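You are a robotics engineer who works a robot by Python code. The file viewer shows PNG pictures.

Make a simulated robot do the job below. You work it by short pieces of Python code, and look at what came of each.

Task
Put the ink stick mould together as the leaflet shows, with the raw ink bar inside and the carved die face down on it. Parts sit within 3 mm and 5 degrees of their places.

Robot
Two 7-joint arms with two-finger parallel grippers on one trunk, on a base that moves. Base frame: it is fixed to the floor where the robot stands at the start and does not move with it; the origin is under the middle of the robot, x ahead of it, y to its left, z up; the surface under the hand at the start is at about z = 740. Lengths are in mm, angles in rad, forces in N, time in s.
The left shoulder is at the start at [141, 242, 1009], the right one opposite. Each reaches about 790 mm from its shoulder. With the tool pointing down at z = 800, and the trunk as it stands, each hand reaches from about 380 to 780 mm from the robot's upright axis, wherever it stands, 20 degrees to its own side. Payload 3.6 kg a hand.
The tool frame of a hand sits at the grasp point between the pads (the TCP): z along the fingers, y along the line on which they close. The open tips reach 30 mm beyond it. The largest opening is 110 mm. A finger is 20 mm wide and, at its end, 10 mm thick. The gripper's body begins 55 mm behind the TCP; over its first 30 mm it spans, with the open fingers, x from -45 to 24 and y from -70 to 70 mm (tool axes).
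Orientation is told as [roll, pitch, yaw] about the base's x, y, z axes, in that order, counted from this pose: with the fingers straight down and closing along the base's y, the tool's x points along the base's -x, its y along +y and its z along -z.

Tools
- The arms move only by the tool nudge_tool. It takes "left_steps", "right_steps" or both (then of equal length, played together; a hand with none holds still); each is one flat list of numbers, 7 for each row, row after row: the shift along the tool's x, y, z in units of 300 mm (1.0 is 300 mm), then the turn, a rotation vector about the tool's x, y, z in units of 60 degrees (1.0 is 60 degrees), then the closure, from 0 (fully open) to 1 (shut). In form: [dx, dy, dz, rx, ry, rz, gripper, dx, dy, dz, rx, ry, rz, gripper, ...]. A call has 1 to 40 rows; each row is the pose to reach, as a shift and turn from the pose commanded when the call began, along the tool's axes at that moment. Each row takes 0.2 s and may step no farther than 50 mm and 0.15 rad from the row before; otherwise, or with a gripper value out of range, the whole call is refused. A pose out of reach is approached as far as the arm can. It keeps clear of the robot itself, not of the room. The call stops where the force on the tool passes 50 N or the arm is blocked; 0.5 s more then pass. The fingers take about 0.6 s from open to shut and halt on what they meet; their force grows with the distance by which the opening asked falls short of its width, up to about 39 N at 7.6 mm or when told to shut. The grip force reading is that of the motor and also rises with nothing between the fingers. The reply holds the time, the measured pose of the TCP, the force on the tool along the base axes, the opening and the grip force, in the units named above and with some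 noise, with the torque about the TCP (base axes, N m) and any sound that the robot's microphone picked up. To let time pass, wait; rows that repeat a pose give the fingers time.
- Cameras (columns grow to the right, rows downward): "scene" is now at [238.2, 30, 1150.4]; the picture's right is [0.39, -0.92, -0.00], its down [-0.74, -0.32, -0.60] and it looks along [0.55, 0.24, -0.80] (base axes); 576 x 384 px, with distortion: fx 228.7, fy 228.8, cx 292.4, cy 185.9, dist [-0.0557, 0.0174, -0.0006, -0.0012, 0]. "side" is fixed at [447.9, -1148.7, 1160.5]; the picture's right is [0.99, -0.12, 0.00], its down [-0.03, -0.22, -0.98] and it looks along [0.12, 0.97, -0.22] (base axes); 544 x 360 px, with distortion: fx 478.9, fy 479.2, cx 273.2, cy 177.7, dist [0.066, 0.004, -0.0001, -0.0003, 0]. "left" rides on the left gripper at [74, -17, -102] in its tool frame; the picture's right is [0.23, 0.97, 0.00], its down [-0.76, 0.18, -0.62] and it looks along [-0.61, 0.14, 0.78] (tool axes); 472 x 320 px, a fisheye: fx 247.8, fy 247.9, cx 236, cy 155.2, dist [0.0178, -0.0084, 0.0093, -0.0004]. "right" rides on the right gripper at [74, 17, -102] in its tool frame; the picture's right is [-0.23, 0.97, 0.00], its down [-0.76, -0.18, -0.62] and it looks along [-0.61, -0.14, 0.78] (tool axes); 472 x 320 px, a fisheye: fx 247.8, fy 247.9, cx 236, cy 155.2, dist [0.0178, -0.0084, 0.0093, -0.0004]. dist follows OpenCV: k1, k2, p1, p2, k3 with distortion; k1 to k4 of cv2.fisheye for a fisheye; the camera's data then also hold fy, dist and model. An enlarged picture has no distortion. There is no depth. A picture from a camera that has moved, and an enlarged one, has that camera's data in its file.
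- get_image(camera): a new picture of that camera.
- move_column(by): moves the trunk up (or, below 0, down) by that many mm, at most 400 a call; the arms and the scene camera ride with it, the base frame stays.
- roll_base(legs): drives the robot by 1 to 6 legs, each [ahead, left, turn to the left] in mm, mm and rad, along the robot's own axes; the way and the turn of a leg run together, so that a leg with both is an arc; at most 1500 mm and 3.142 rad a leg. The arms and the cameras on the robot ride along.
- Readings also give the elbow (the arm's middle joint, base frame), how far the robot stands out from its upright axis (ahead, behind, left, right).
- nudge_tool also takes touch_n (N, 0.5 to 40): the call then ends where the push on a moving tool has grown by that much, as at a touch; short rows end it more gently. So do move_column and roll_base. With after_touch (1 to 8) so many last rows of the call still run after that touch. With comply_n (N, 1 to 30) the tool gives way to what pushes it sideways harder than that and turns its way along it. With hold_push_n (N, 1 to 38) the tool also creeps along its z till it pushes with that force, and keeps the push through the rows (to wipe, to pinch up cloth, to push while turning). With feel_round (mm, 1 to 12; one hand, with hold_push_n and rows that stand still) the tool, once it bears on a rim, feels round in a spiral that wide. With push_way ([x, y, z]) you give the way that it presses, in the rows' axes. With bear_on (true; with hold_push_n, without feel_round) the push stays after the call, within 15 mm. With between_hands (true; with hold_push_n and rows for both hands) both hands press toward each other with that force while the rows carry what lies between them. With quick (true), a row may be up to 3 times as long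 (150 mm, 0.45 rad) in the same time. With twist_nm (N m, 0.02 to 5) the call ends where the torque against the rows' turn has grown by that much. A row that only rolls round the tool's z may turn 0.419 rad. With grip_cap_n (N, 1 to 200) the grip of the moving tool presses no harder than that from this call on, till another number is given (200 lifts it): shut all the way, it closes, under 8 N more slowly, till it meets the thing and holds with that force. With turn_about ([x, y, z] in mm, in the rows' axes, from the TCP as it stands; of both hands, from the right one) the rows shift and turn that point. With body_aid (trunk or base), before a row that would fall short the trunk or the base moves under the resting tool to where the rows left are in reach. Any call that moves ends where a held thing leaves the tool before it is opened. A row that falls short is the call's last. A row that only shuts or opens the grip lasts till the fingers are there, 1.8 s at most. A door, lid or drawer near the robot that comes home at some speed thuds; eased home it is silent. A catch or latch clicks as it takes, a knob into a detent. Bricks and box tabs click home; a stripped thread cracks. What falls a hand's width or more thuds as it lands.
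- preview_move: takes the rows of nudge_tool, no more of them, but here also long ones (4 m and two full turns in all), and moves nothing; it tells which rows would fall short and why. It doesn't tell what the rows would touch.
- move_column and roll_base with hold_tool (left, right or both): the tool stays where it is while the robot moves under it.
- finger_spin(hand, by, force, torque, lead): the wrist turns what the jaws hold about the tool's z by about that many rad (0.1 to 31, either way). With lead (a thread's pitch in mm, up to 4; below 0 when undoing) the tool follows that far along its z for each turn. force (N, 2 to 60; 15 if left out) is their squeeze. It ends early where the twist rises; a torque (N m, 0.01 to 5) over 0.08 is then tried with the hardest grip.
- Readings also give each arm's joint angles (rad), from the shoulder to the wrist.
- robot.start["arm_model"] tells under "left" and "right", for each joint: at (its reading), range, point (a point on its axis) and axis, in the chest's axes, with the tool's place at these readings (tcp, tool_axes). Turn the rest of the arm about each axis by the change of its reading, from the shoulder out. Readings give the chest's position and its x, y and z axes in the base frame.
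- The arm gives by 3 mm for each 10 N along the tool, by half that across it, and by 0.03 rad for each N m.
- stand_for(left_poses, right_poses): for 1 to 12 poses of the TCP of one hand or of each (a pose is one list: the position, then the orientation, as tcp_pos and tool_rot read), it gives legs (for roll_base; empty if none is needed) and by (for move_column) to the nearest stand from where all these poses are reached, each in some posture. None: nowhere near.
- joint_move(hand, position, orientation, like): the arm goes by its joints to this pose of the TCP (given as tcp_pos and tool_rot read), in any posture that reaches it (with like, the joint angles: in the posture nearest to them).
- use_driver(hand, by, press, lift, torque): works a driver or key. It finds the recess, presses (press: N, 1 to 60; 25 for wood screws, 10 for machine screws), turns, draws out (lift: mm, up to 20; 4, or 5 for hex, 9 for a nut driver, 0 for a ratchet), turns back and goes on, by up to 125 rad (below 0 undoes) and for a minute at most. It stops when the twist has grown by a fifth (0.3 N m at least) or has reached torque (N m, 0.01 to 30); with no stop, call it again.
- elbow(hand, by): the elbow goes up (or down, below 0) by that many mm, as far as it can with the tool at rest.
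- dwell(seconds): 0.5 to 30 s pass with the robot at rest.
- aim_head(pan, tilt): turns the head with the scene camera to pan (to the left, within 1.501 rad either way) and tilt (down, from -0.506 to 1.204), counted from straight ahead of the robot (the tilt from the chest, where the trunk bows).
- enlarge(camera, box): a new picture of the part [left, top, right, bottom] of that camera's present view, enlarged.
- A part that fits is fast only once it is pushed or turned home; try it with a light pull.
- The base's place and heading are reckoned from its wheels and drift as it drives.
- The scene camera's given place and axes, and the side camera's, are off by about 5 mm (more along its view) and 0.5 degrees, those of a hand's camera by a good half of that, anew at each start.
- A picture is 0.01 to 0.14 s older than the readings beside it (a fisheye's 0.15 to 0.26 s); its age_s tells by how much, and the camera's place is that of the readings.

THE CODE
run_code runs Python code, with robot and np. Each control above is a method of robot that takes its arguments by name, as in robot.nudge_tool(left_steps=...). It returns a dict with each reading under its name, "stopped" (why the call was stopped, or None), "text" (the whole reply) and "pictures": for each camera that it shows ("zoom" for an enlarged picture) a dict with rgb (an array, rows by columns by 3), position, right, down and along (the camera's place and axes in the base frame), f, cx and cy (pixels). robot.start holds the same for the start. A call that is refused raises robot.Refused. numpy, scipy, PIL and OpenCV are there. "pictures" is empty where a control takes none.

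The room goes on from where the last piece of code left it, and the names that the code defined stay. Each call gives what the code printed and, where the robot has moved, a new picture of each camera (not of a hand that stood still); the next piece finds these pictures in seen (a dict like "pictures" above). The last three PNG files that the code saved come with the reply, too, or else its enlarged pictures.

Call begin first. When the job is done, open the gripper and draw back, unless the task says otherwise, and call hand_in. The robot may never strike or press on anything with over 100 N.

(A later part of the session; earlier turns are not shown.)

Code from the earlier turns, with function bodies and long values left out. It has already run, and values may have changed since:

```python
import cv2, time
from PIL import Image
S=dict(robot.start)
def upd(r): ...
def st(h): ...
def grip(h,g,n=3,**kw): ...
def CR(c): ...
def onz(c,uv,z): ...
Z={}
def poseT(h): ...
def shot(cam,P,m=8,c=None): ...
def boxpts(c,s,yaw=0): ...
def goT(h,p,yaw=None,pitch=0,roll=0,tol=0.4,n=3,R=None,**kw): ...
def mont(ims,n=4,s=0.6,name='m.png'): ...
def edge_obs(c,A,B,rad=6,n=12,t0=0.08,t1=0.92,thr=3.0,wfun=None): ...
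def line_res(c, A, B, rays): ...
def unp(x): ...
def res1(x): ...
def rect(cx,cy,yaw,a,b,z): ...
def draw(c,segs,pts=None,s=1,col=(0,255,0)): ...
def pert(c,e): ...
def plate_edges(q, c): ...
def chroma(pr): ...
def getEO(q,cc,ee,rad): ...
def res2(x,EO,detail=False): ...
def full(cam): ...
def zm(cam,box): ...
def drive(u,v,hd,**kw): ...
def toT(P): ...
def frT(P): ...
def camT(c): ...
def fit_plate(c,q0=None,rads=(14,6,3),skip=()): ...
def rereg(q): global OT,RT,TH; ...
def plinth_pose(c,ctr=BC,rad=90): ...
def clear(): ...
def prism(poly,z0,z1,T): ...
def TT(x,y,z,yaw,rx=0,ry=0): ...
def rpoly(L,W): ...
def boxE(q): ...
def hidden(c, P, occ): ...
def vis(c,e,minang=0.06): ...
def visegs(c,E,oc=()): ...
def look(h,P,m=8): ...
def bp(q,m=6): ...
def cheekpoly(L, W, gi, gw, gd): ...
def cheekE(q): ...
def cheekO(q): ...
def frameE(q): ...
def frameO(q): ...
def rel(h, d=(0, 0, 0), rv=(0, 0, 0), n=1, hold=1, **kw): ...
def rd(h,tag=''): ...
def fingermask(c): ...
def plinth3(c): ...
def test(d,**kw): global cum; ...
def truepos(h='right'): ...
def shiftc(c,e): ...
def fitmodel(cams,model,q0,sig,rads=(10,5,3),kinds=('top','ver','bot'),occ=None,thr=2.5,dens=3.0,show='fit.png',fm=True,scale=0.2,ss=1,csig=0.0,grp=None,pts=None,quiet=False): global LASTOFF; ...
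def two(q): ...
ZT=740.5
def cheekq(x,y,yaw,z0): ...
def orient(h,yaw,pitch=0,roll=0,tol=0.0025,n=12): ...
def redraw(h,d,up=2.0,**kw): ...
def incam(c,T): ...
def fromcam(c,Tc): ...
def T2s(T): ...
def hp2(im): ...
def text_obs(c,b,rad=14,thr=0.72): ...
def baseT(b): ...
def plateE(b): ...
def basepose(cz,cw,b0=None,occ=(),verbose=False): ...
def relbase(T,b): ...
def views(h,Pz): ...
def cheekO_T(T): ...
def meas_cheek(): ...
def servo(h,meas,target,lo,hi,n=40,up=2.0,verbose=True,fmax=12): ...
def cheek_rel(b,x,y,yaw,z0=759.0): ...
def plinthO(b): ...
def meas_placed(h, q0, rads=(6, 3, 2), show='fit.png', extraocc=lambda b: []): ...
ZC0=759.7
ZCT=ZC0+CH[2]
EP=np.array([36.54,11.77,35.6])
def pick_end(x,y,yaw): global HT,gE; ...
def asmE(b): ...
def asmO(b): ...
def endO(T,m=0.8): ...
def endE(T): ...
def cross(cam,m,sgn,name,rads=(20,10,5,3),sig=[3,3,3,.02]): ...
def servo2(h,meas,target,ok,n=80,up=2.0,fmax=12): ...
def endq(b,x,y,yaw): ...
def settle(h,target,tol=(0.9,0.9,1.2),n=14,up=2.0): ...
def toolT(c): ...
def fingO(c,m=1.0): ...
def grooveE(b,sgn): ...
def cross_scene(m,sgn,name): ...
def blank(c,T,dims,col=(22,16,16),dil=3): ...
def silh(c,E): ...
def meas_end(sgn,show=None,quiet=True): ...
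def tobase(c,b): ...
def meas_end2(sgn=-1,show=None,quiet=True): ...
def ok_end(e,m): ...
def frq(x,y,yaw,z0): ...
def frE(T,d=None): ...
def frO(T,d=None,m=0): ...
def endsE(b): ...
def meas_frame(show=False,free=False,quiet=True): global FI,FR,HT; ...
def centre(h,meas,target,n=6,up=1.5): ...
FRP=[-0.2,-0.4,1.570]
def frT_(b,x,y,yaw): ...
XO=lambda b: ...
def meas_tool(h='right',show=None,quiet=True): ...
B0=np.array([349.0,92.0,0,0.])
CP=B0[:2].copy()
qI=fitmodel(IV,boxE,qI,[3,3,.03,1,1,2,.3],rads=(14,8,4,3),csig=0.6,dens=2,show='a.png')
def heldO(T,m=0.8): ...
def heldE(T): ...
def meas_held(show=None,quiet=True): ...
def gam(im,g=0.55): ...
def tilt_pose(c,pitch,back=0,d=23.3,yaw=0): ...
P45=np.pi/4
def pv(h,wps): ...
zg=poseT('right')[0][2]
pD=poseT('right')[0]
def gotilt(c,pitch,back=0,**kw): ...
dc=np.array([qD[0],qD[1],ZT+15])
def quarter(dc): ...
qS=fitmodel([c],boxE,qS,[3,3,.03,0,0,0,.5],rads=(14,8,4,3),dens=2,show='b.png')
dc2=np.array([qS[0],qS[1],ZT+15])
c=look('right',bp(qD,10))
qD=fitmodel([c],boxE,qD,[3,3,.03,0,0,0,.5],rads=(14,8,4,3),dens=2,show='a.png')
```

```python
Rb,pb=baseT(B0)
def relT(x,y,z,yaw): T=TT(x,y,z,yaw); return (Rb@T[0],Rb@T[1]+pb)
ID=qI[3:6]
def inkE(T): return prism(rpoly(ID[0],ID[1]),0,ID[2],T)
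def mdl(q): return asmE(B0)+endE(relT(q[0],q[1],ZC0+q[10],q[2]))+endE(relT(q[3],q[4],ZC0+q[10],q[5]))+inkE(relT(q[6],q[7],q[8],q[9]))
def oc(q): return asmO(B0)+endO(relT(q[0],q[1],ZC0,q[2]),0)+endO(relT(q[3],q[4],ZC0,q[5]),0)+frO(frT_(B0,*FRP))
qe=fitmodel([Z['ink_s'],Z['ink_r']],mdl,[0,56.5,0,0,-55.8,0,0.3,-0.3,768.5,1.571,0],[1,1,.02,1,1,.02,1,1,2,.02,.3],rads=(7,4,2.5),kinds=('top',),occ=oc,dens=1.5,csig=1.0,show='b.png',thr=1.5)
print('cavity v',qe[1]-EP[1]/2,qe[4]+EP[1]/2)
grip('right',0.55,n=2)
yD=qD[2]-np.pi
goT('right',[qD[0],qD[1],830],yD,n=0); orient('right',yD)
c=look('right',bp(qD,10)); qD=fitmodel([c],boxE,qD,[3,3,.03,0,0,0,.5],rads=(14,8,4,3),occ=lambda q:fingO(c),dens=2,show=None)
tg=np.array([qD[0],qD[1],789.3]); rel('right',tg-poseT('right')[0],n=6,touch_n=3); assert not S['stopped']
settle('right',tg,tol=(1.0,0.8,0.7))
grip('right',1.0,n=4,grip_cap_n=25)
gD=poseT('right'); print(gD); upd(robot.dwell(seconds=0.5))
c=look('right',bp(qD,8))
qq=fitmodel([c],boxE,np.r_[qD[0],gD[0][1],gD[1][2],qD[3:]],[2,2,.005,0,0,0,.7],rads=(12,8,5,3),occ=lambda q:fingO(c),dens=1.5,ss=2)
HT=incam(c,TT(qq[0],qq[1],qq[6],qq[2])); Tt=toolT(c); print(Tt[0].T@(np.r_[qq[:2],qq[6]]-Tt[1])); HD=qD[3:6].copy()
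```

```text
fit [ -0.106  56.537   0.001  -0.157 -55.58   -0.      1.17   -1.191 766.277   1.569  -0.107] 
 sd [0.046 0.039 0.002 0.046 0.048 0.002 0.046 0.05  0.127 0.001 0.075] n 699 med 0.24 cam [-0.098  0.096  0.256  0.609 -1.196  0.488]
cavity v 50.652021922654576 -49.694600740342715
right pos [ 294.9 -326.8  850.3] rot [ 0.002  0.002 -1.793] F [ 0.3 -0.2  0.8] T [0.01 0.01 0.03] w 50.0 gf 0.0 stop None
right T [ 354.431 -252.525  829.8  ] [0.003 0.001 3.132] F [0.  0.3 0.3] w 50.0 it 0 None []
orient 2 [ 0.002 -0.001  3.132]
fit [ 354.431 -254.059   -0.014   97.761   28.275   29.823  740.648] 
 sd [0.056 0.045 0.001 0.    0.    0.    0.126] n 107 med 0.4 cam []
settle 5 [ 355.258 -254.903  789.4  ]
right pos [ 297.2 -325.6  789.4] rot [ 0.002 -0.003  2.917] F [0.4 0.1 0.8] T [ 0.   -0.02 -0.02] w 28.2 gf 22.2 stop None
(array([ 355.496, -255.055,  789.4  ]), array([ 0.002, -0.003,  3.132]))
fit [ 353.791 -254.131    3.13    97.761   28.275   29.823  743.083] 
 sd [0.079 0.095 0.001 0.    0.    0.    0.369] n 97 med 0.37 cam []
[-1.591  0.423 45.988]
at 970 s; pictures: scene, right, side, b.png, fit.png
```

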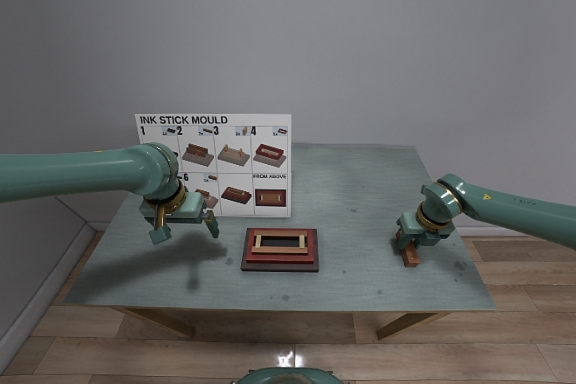

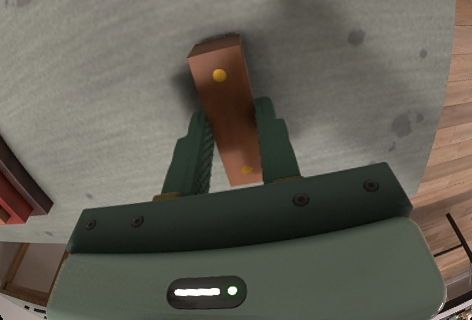

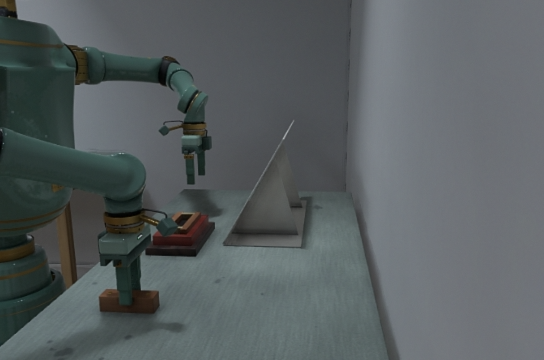

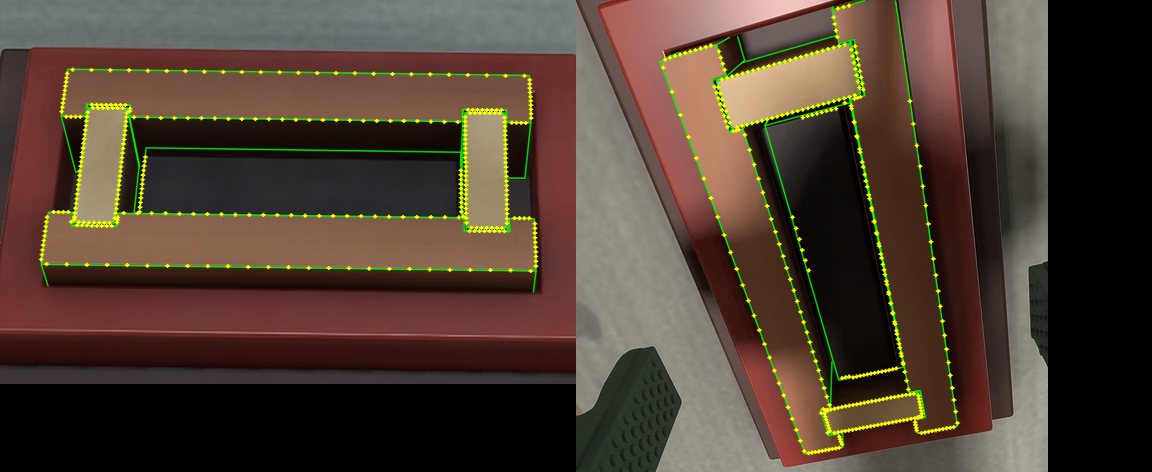

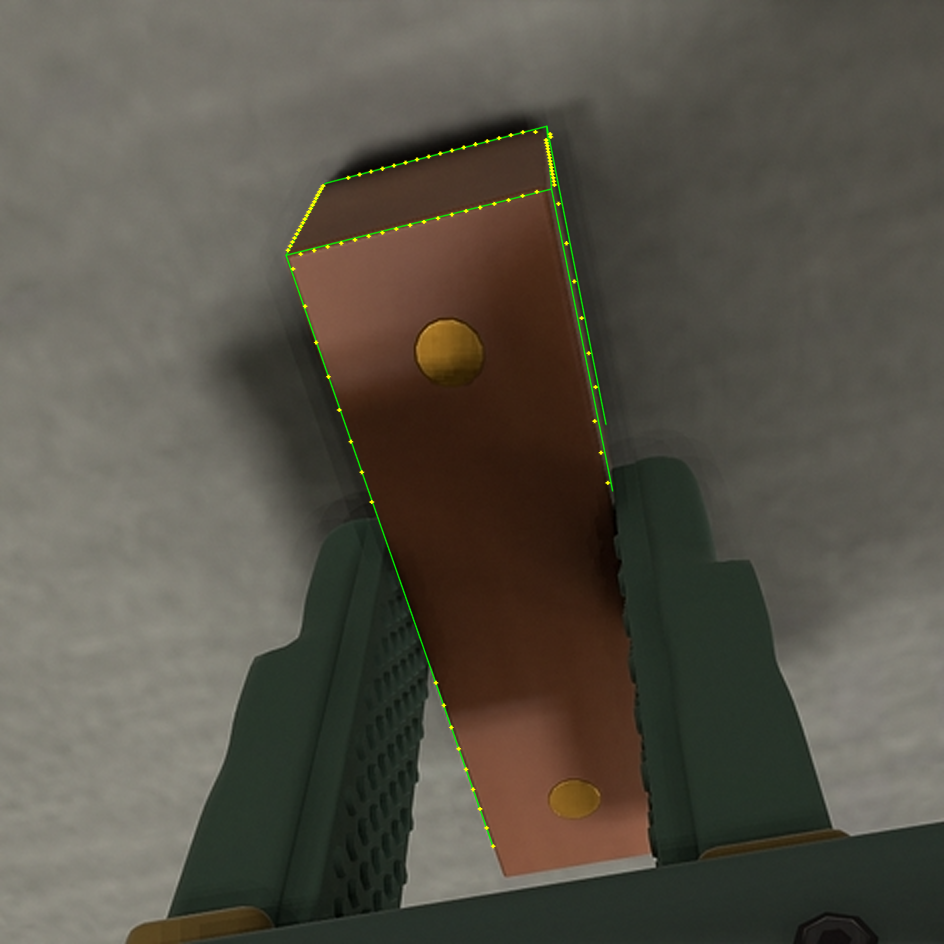

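```python
off_r=LASTOFF
ci=shiftc(Z['ink_r'],np.array([0.609,-1.196,0.488]))
Q=onz(ci,(np.array([(367,247),(536,202),(644,738),(516,763)])-.5)/2,779); Q=(Q-pb)@Rb; print('ink corners',Q[:,:2].round(1).tolist(),Q.mean(0))
cs2=shiftc(Z['ink_s'],np.array([-0.098,0.096,0.256]))
Q=onz(cs2,(np.array([(284,310),(919,320),(274,420),(919,430)])-.5)/2,779); print((Q-pb)@Rb)
fo=fingO(c)[:4]
qq=fitmodel([c],boxE,np.r_[qq[:6],740.6],[2,2,.005,1,1,.3,0.2],rads=(12,8,5,3),occ=lambda q:fo,dens=1.5,ss=2,show=None)
HT=incam(c,TT(qq[0],qq[1],qq[6],qq[2])); print(Tt[0].T@(np.r_[qq[:2],qq[6]]-Tt[1])); HD=qq[3:6].copy()
rel('right',(0,0,85),n=5); st('right')
goT('right',[345,-100,875],-2.2,n=0)
goT('right',[349,92,872],-1.571,n=0); orient('right',-1.571,tol=0.003)
grip('left',0.0,n=2); goT('left',[335,305,865],0.0,n=0)
T=fromcam(full('right'),HT); print(T2s(T)); rel('right',np.array([CP[0]-0.1,CP[1]+0.5,ZCT+5])-T[1],n=4,touch_n=3)
def endsE(b): return endE(endq(b,-0.1,56.54,0))+endE(endq(b,-0.15,-55.58,0))
XO=lambda b:endO(endq(b,-0.1,56.54,0),0)+endO(endq(b,-0.15,-55.58,0),0)+frO(frT_(b,*FRP))
m,b=meas_held('a.png',False); print(m,b)
```

```text
ink corners [[-13.2, 47.6], [13.0, 47.5], [12.2, -48.3], [-14.0, -48.2]] [ -0.487  -0.333 779.   ]
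[[ 11.264  47.205 779.   ]
 [ 10.93  -48.452 779.   ]
 [ -6.548  46.957 779.   ]
 [ -6.832 -48.341 779.   ]]
fit [ 353.74  -253.964    3.132   96.867   29.099   30.172  740.619] 
 sd [0.163 0.064 0.001 0.241 0.102 0.21  0.197] n 115 med 0.24 cam []
[-1.64   0.244 48.452]
right pos [ 298.  -324.9  874.9] rot [ 0.002 -0.003  2.917] F [ 0.3  0.8 -0.9] T [0.01 0.02 0.03] w 28.2 gf 22.5 stop None
right T [344.052 -98.793 873.1  ] [-0.002  0.    -2.198] F [ 1.1 -0.2 -0.5] w 28.2 it 0 None []
right T [348.154  89.837 873.2  ] [ 0.005  0.004 -1.569] F [-0.3  0.1 -0.5] w 28.2 it 0 None []
orient 2 [-0.001 -0.001 -1.572]
left pos [394.  221.5 880.7] rot [-0.001 -0.001 -0.215] F [-0.5 -0.2  0.1] T [ 0.01 -0.03 -0.02] w 110.1 gf 0.1 stop None
left T [336.431 304.487 865.3  ] [-0.001 -0.001  0.   ] F [0.1 0.4 0. ] w 110.1 it 0 None []
[349.6    89.357 825.683  -0.003   0.004  -1.57 ]
fit [349.272  90.894   0.45    0.   ] 
 sd [0.073 0.044 0.208 0.001] n 89 med 0.33 cam []
[ -0.114   0.014 799.03   -0.004   0.001  -1.571] [349.272  90.894   0.45    0.   ]
at 981 s; pictures: scene, right, left, side, a.png
```

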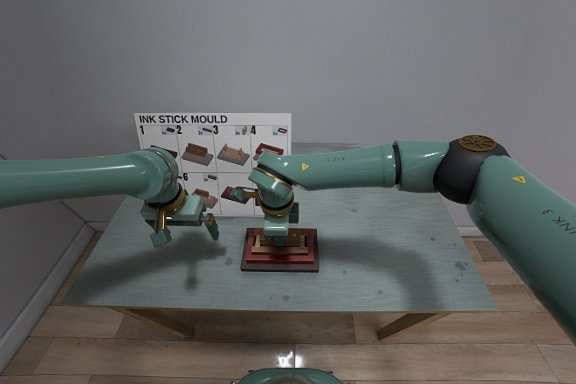

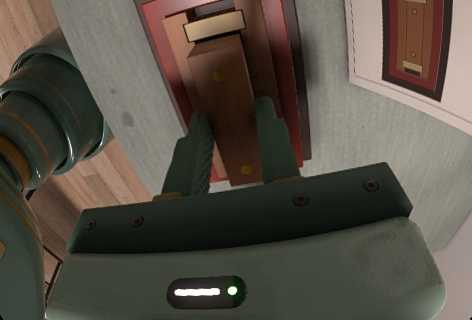

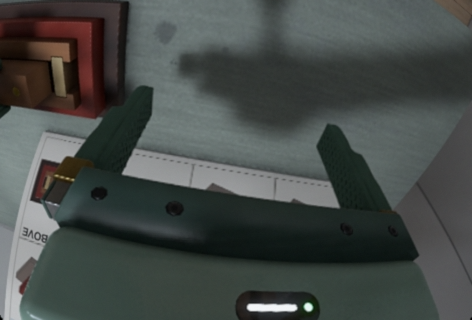

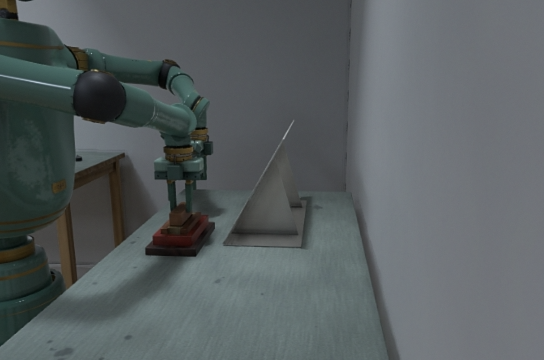

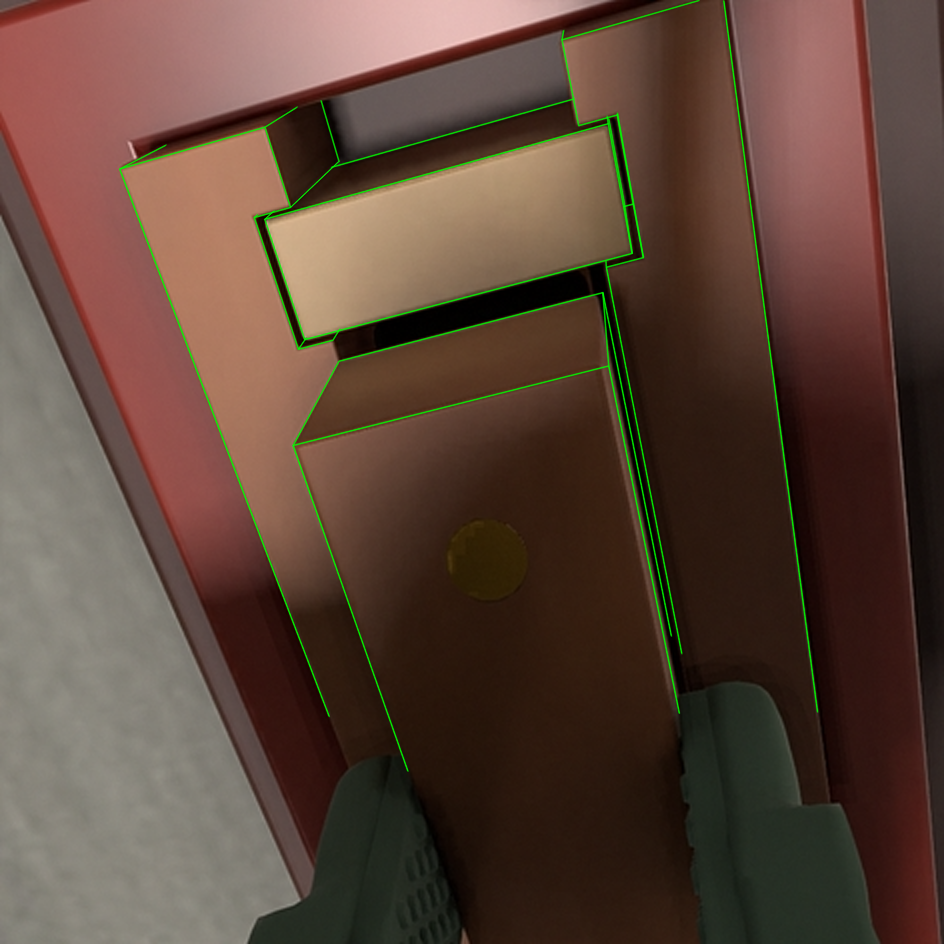

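```python
def meas_die(show=False,free=False,quiet=True):
    global HD,HT
    upd(robot.dwell(seconds=0.5))
    cr=full('right'); T=fromcam(cr,HT); m0=relbase(T,B0)
    C=[shot('scene',boxpts(np.r_[CP,ZCT-12],[70,146,45]),m=2),shot('right',boxpts(np.r_[CP,ZCT-8]+[0,22,0],[70,100,8]),c=cr,m=3),shot('left',boxpts(np.r_[CP,ZCT-12]+[0,35,0],[70,76,45]),m=2)]
    def Tw(q): Tq=TT(q[0],q[1],q[2],q[3],m0[3],m0[4]); return (Rb@Tq[0],Rb@Tq[1]+pb)
    st_=[e for e in asmE(B0) if e[4]=='top']+[e for e in endsE(B0) if e[4]=='top' and np.linalg.norm(e[1]-e[0])>20]; so=asmO(B0)+XO(B0)+fingO(cr,1.5)
    R_,p_=toolT(cr); so=so+[(R_,p_,[-50,-64,-200],[30,64,-54])]
    dO=lambda T,d:[(T[0],T[1],[-d[0]/2,-d[1]/2,0],[d[0]/2,d[1]/2,d[2]])]
    q0=np.r_[m0[:3],m0[5],HD]; sg=[2,2,2,.003]+([1,.5,.5] if free else [0]*3)
    q=fitmodel(C,lambda q:prism(rpoly(q[4],q[5]),0,q[6],Tw(q))+st_,q0,sg,rads=(9,6,4,3),occ=lambda q:dO(Tw(q),q[4:])+so,dens=1.5,show='fit.png' if show else None,quiet=quiet,csig=1.0,thr=2)
    if free:
        HD=q[4:7]; HT=incam(shiftc(cr,LASTOFF[1]),Tw(q))
    return np.r_[q[:3],m0[3:5],q[3]],m0
m,m0=meas_die(True,True,False); print(m,m0)
m,m0=meas_die(True,True,False); print(m,m0)
m,b=meas_held(None,False); print(m)
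Image.fromarray(gam(cv2.resize(shot('scene',boxpts(np.r_[CP,ZCT-12],[70,146,45]),m=2)['rgb'],None,fx=2,fy=2,interpolation=cv2.INTER_CUBIC),0.7)).save('a.png')
```

```text
fit [ -0.439  -1.251 798.024  -1.571  98.63   28.965  29.813] 
 sd [0.052 0.082 0.08  0.001 0.162 0.066 0.097] n 671 med 0.41 cam [ 0.407  0.255 -0.974 -0.204  1.106 -0.402  0.398 -0.169  0.226]
[ -0.439  -1.251 798.024  -0.004   0.001  -1.571] [  0.253  -1.167 799.582  -0.004   0.001  -1.571]
fit [ -0.456  -1.292 798.011  -1.571  98.71   28.951  29.789] 
 sd [0.052 0.075 0.08  0.001 0.149 0.066 0.097] n 666 med 0.4 cam [ 0.389  0.227 -0.938 -0.282  1.108 -0.52   0.433 -0.225  0.155]
[ -0.456  -1.292 798.011  -0.004   0.001  -1.571] [ -0.237  -2.362 798.328  -0.004   0.001  -1.571]
fit [349.208  90.879   0.138   0.   ] 
 sd [0.08  0.045 0.207 0.001] n 86 med 0.31 cam []
[ -0.371  -1.277 798.391  -0.004   0.001  -1.571]
at 982 s; pictures: scene, side, fit.png, a.png
```

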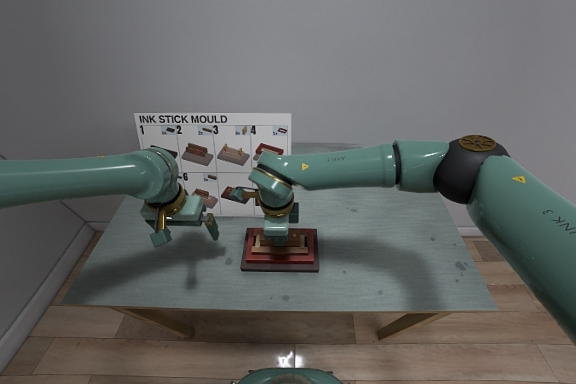

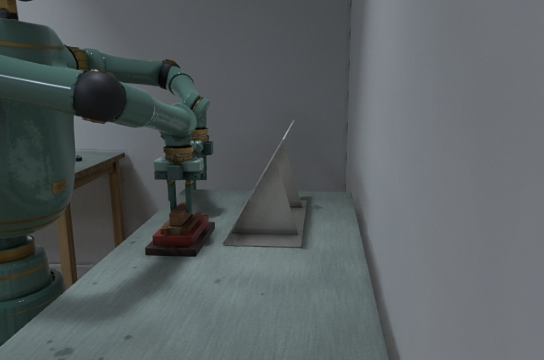

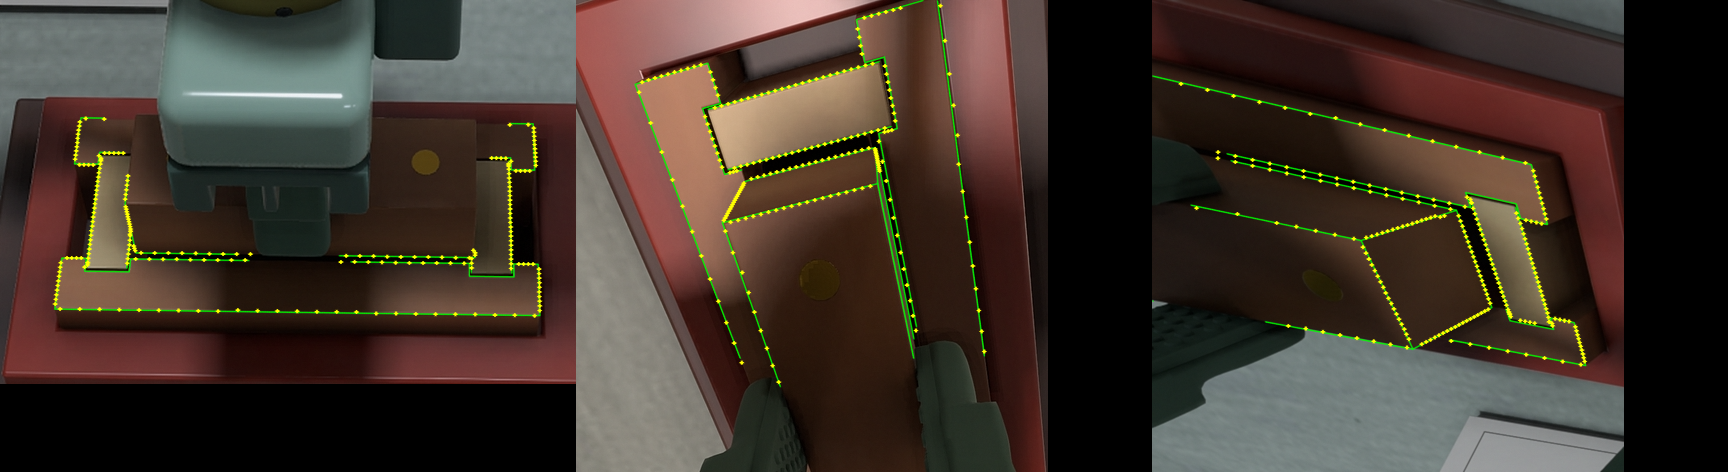

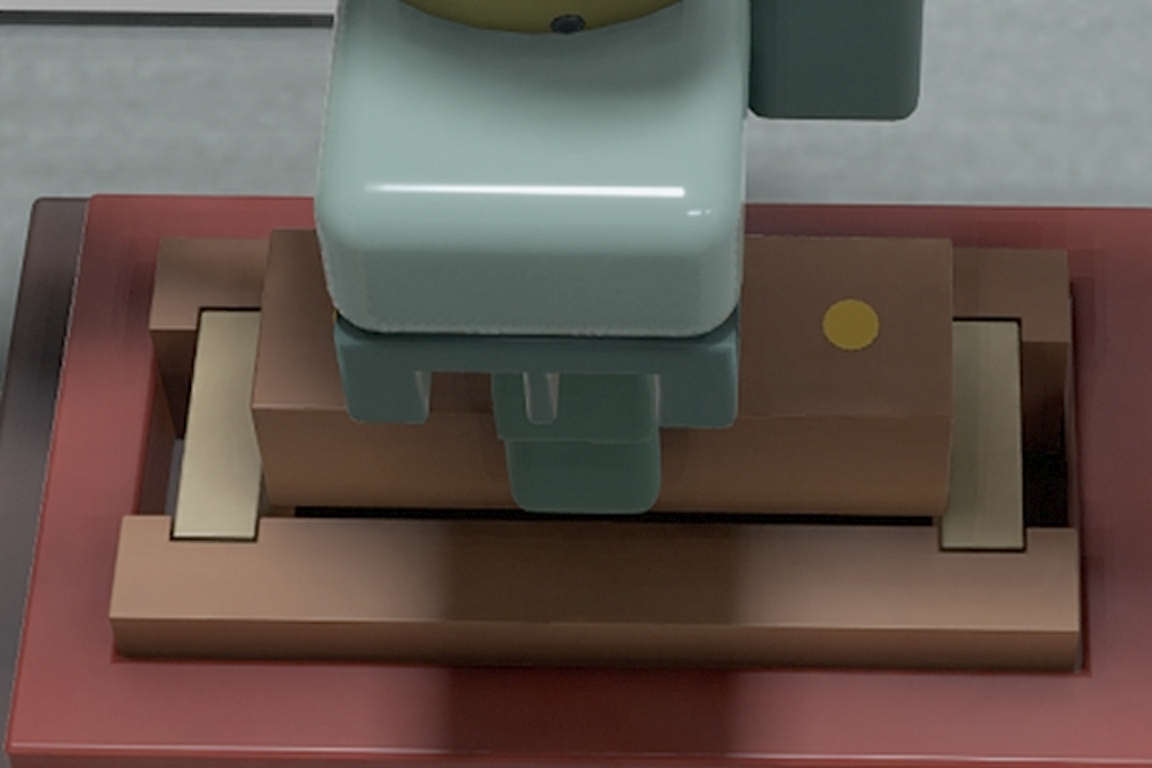

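```python
m=centre('right',meas_held,[-0.08,0.48,ZCT+3.0],n=7)
r=rel('right',(0,0,-7.5),n=12,touch_n=2); print(S['stopped'],S['right_contact_force'])
m,b=meas_held('a.png'); print(m,ZCT)
```

```text
0 [-0.22 -1.75  0.32] [-0.004  0.001 -1.57 ] [-0.3 -0.1 -0.9]
1 [-0.06  0.54  0.62] [-0.005  0.001 -1.571] [0.3 0.  0.2]
2 [-0.39  0.76  0.13] [-0.004  0.003 -1.569] [-0.5 -0.2 -0.9]
3 [-0.06 -0.12  0.2 ] [-0.005  0.003 -1.571] [-0.1 -0.1 -0.4]
4 [ 0.05 -0.17  0.4 ] [-0.005  0.003 -1.571] [ 0.8  0.8 -1.3]
5 [-0.01  0.07  0.04] [-0.005  0.003 -1.571] [-0.1  0.  -0.9]
6 [-0.05 -0.72  0.6 ] [-0.005  0.002 -1.572] [-1.2 -0.8 -0.9]
last [ 0.44 -0.56  0.91] [-0.005  0.002 -1.571]
None [-0.4, -0.7, 0.2]
[ -0.119   0.659 791.561  -0.005   0.002  -1.571] 795.2
at 996 s; pictures: scene, right, side, a.png
```

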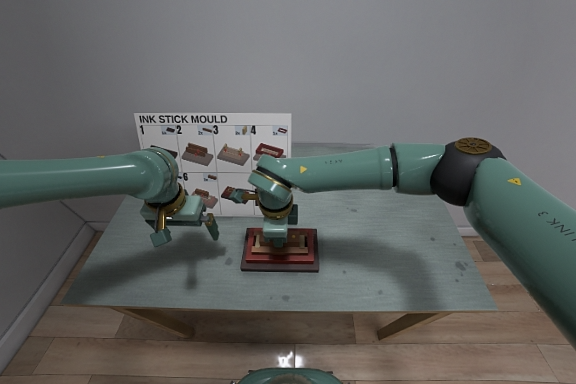

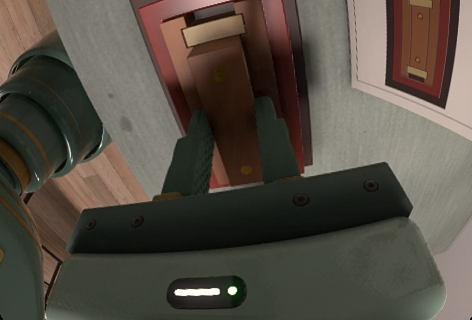

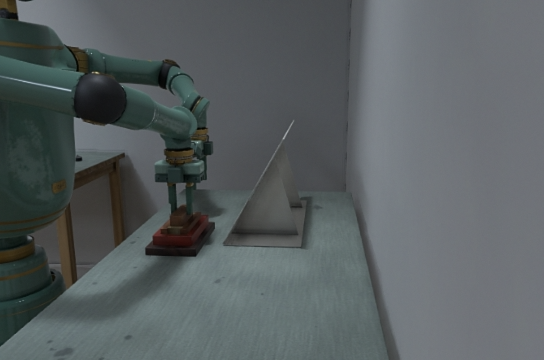

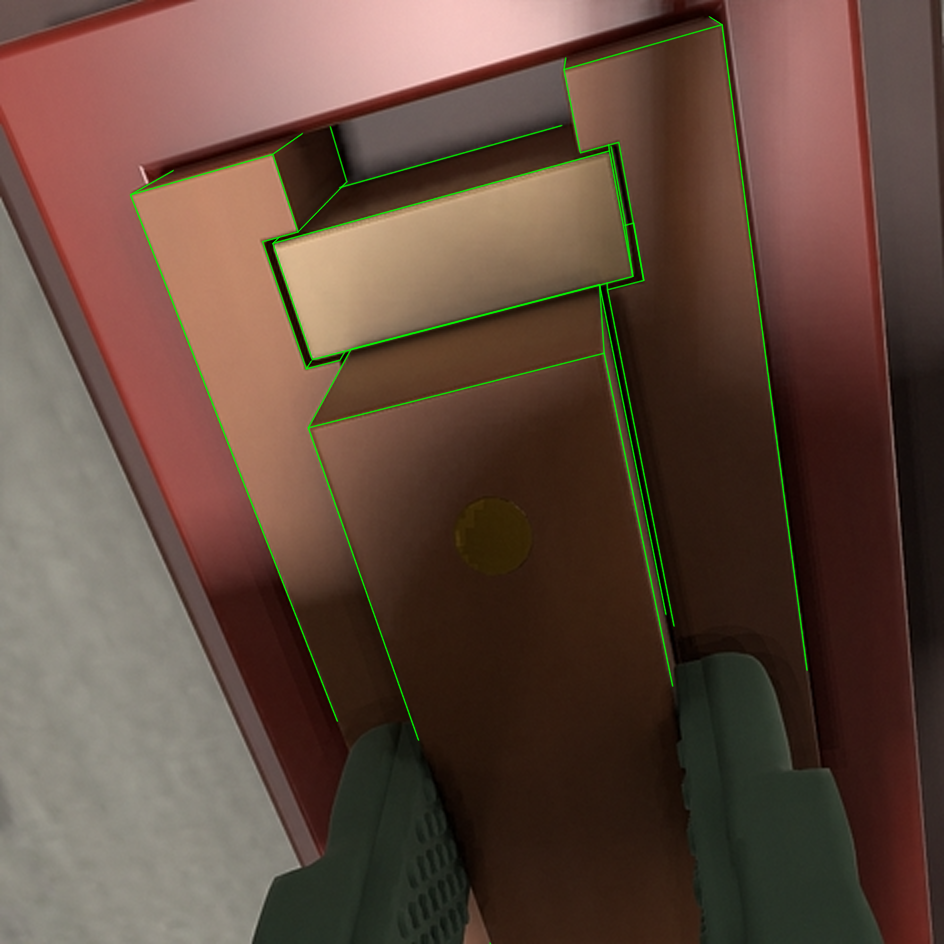

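```python
r=rel('right',(0,0,-15.5),n=24,touch_n=3); print(S['stopped'],S['right_contact_force'],poseT('right'))
m,b=meas_held('a.png'); print(m,'tips above cheeks',m[2]+48.9-30-ZCT)
Image.fromarray(zm('side',[140,190,225,262])['rgb']).save('b.png')
```

```text
stopped in row 20 (right hand): the force on the tool changed by as much as was asked; the commanded pose now lies on the row's line, as far along as the tool got [-0.3, 0.5, -0.5] (array([347.116,  94.114, 829.1  ]), array([-0.002,  0.   , -1.571]))
[ -0.786  -0.542 779.114  -0.004   0.001  -1.571] tips above cheeks 2.814349045967788
at 1001 s; pictures: scene, right, side, a.png, b.png
```

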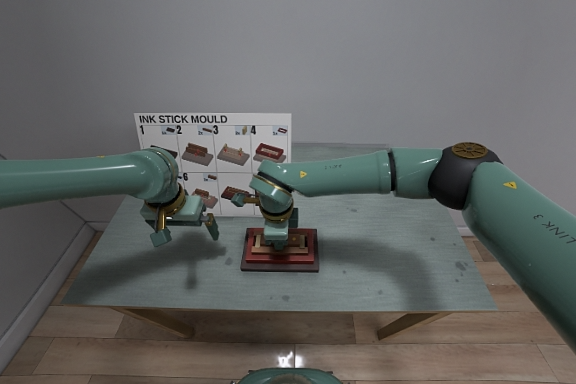

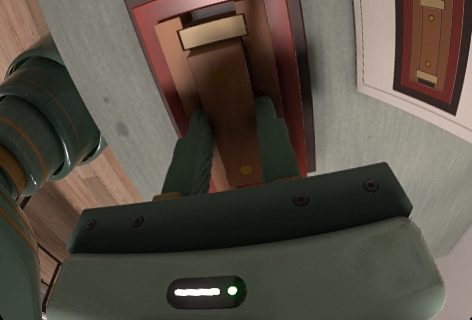

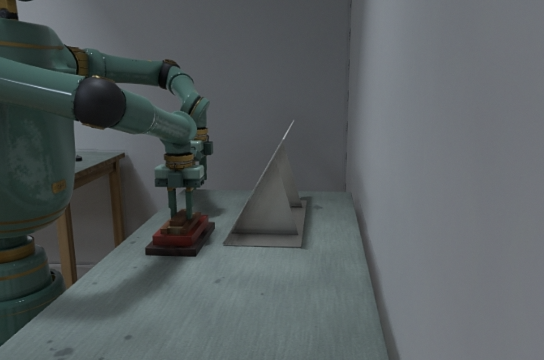

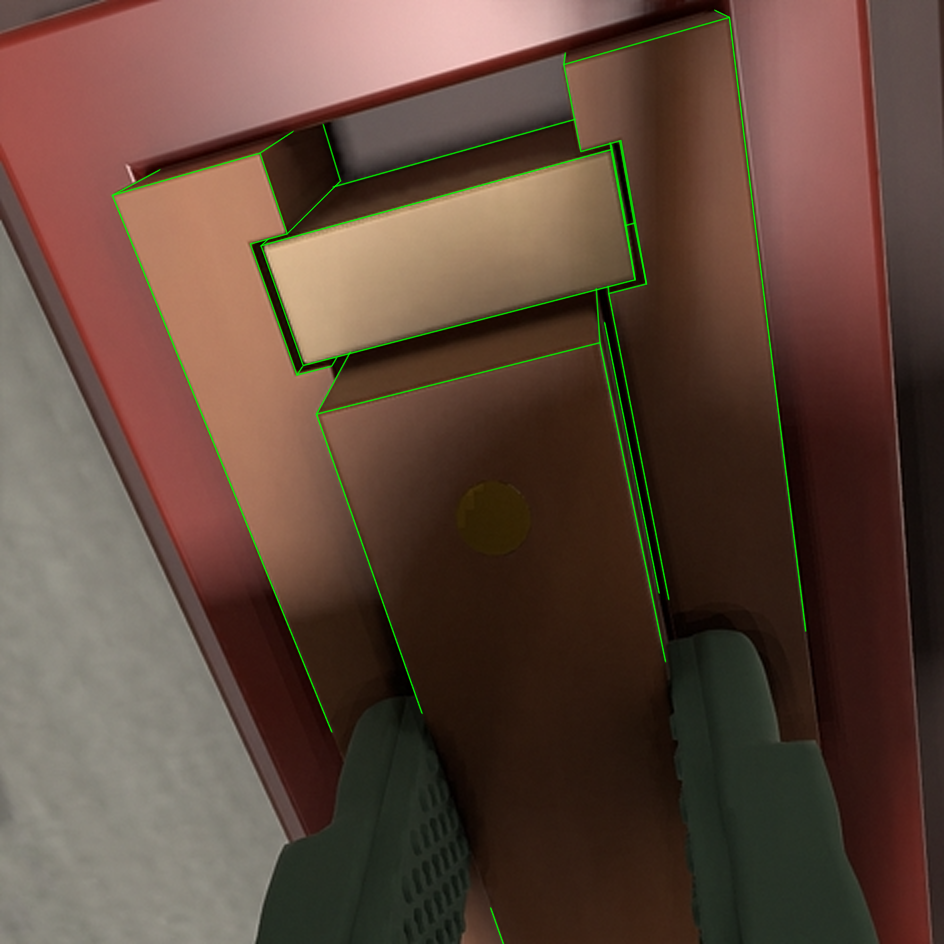

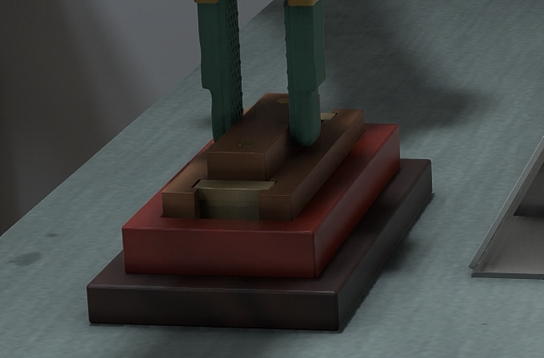

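```python
grip('right',0.55,n=4)
rel('right',(0,0,50),n=5,touch_n=4); print(S['stopped'])
grip('right',0.0,n=2)
goT('left',[290,400,960],0.0,n=0)
goT('right',[349,105,900],-1.571,n=0)
PA=boxpts(np.r_[CP,ZT],[125,205,72])
F1=look('right',PA,m=2)
goT('right',[335,85,905],0.0,n=0); F2=look('right',PA,m=2)
goT('right',[290,-230,960],0.0,n=0)
F3=look('scene',PA,m=2)
def allparts(q):
    b=q[:4]; R,p=baseT(b); T=lambda x,y,z,yaw,rx=0,ry=0:(R@TT(x,y,z,yaw,rx,ry)[0],R@[x,y,z]+p)
    return b,cheek_rel(b,q[4],q[5],q[6],q[7]),cheek_rel(b,q[8],q[9],q[10],q[11]),T(q[12],q[13],q[14],q[15]),T(q[16],q[17],q[18],q[19]),T(q[20],q[21],q[22],q[23]),T(*q[24:30])
def allE(q):
    b,cb,ca,e1,e2,fr,di=allparts(q)
    return [e for e in plateE(b) if e[4]=='top']+cheekE(cb)+cheekE(ca)+endE(e1)+endE(e2)+frE(fr)+heldE(di)
def allO(q):
    b,cb,ca,e1,e2,fr,di=allparts(q); return cheekO(cb)+cheekO(ca)+endO(e1,0)+endO(e2,0)+frO(fr)+heldO(di,0)+fingO(F1)+fingO(F2)
q0=np.r_[B0,23.05,0.48,1.570,ZC0,-23.3,0.38,-1.571,ZC0,-0.1,56.5,ZC0,0,-0.1,-55.6,ZC0,0,-0.2,-0.4,ZC0+.8,1.570,-0.7,-0.4,779,-1.571,0,0]
sg=[2,2,0,.005]+[1,1,.01,1]*2+[1,1,1,.02]*2+[1,1,1,.01]+[1,1,1,.01,.02,.02]
qf=fitmodel([F1,F2,F3],allE,q0,sg,rads=(6,4,2.5),occ=allO,dens=3,csig=0.8,show='fit.png',quiet=True)
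print('base',qf[:4]);print('cheek far',qf[4:8]);print('cheek near',qf[8:12]);print('end L',qf[12:16]);print('end R',qf[16:20]);print('collar',qf[20:24]);print('die',qf[24:30])
lf=zm('scene',[245,160,300,222])
mont([gam(F2['rgb'],.75)[::-1,::-1],gam(F3['rgb'],.75),gam(lf['rgb'],.75)],3,1,'a.png')
Image.fromarray(gam(zm('side',[140,190,225,262])['rgb'],.75)).save('b.png')
```

```text
right pos [363.7  17.7 829.1] rot [-0.002  0.    -1.786] F [-0.6 -0.2  0.4] T [-0.01  0.    0.02] w 49.1 gf 0.1 stop None
None
right pos [364.8  17.7 879.4] rot [-0.004  0.    -1.786] F [ 0.3 -0.3 -0.4] T [-0.02  0.    0.01] w 110.4 gf 0.1 stop None
left T [288.513 400.978 960.8  ] [-0.002 -0.001  0.   ] F [0.4 0.  0.1] w 110.1 it 0 None []
right T [349.666 103.986 899.6  ] [-0.004  0.    -1.573] F [-0.3  0.1  0.1] w 110.4 it 0 None []
right T [333.924  87.032 905.1  ] [-0.004 -0.009  0.002] F [-1.  -0.3  0.1] w 110.4 it 0 None []
right T [ 289.011 -231.412  960.5  ] [ 0.007 -0.003 -0.002] F [ 0.8 -0.3  0.2] w 110.4 it 0 None []
base [349.352  92.809   0.     -0.002]
cheek far [ 21.318   0.471   1.571 760.847]
cheek near [-24.868   0.33   -1.57  760.526]
end L [ -1.507  56.471 760.132   0.003]
end R [ -0.925 -56.165 759.389   0.002]
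collar [ -1.491  -0.521 760.276   1.572]
die [ -2.416  -0.155 779.163  -1.568  -0.03    0.009]
at 1015 s; pictures: scene, right, left, side, fit.png, a.png, b.png
```

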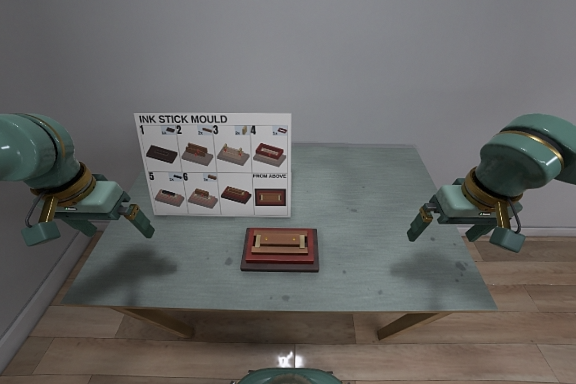

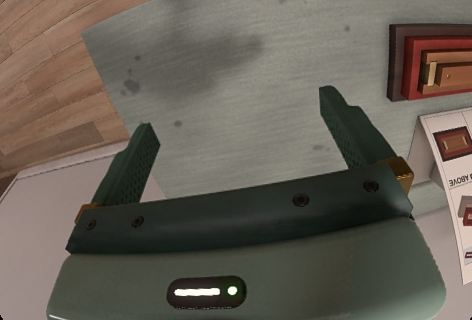

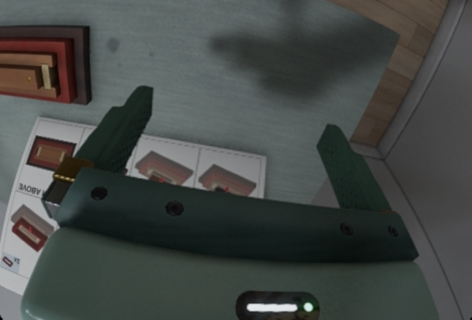

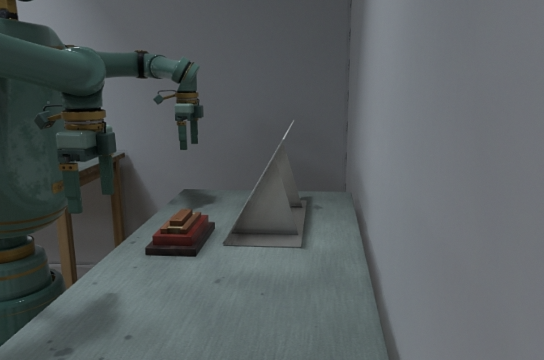

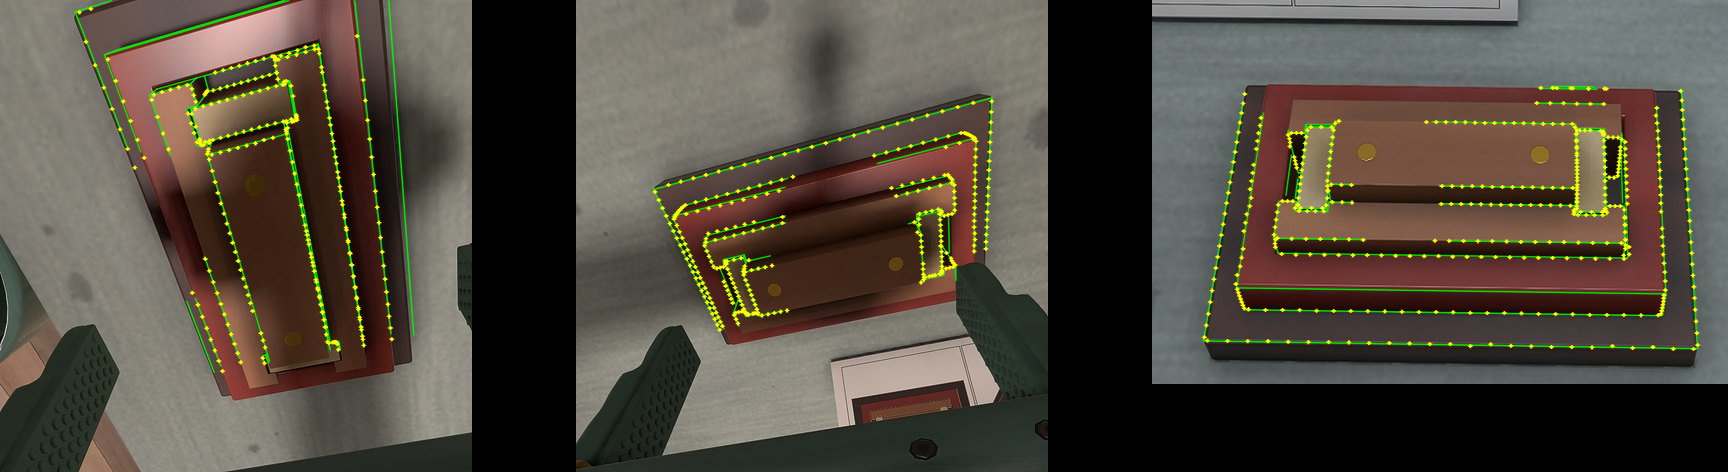

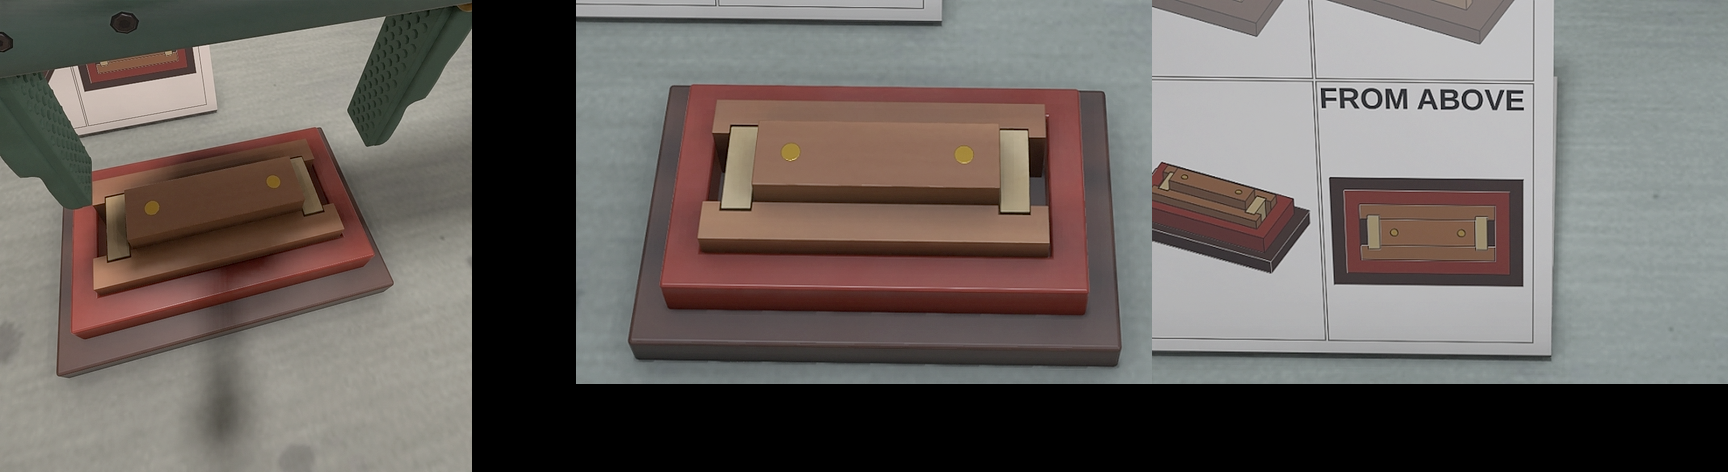

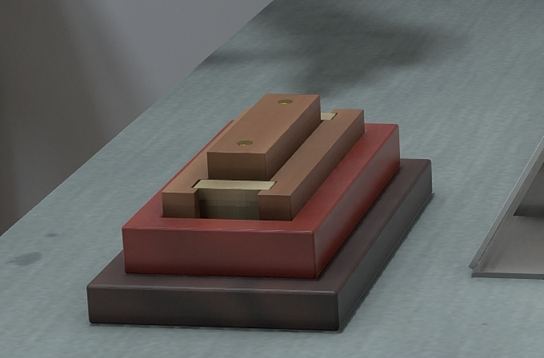

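```python
from PIL import Image
ims=[]
for c in ['scene','side','right']:
    r=robot.get_image(camera=c)
    p=r['pictures'][c]
    Image.fromarray(p['rgb']).save(f'/tmp/final_{c}.png')
print(r['text'])
```

```text
taken
at 1015 s; pictures: final_scene.png, final_side.png, final_right.png
```

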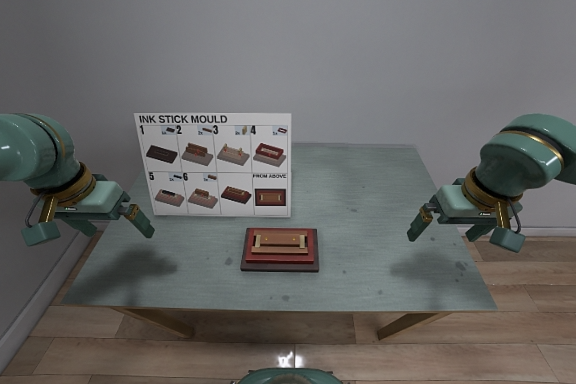

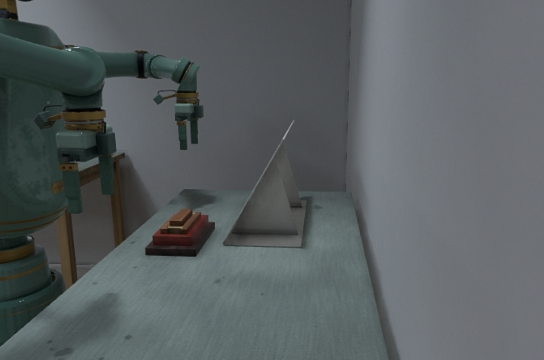

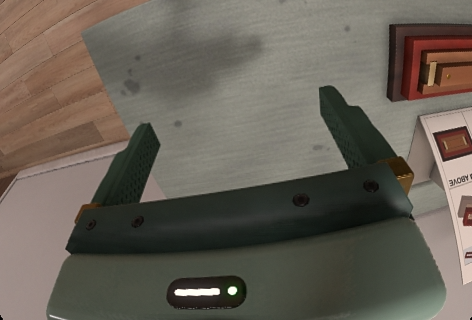

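```python
r=robot.enlarge(camera='scene',box=[225,212,335,285])
Image.fromarray(r['pictures']['zoom']['rgb']).save('/tmp/f1.png')
r=robot.enlarge(camera='scene',box=[130,108,298,220])
Image.fromarray(r['pictures']['zoom']['rgb']).save('/tmp/f2.png')
r=robot.enlarge(camera='side',box=[135,198,228,262])
Image.fromarray(r['pictures']['zoom']['rgb']).save('/tmp/f3.png')
```

```text
at 1015 s; pictures: f1.png, f2.png, f3.png
```

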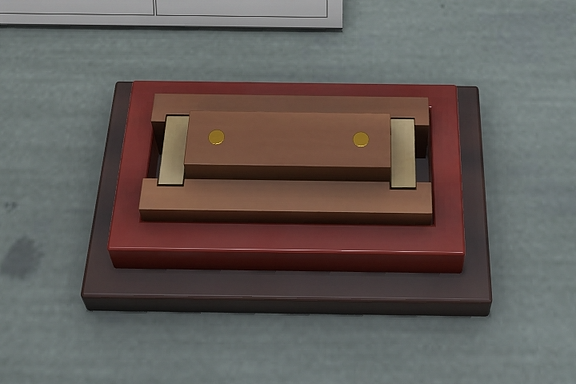

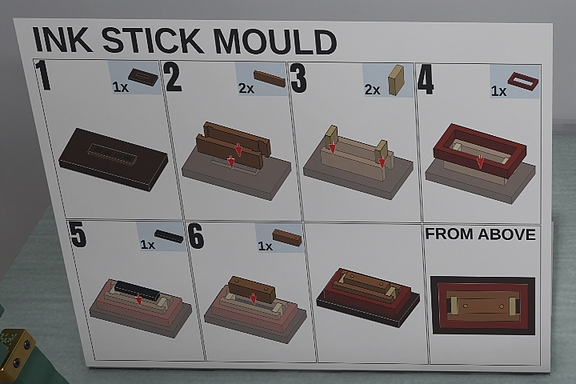

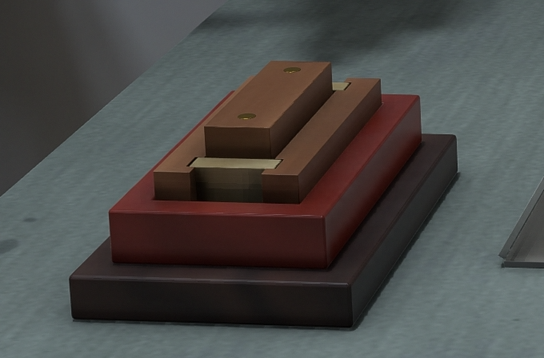

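Request:
hand_in()

```text
Handed in.
```

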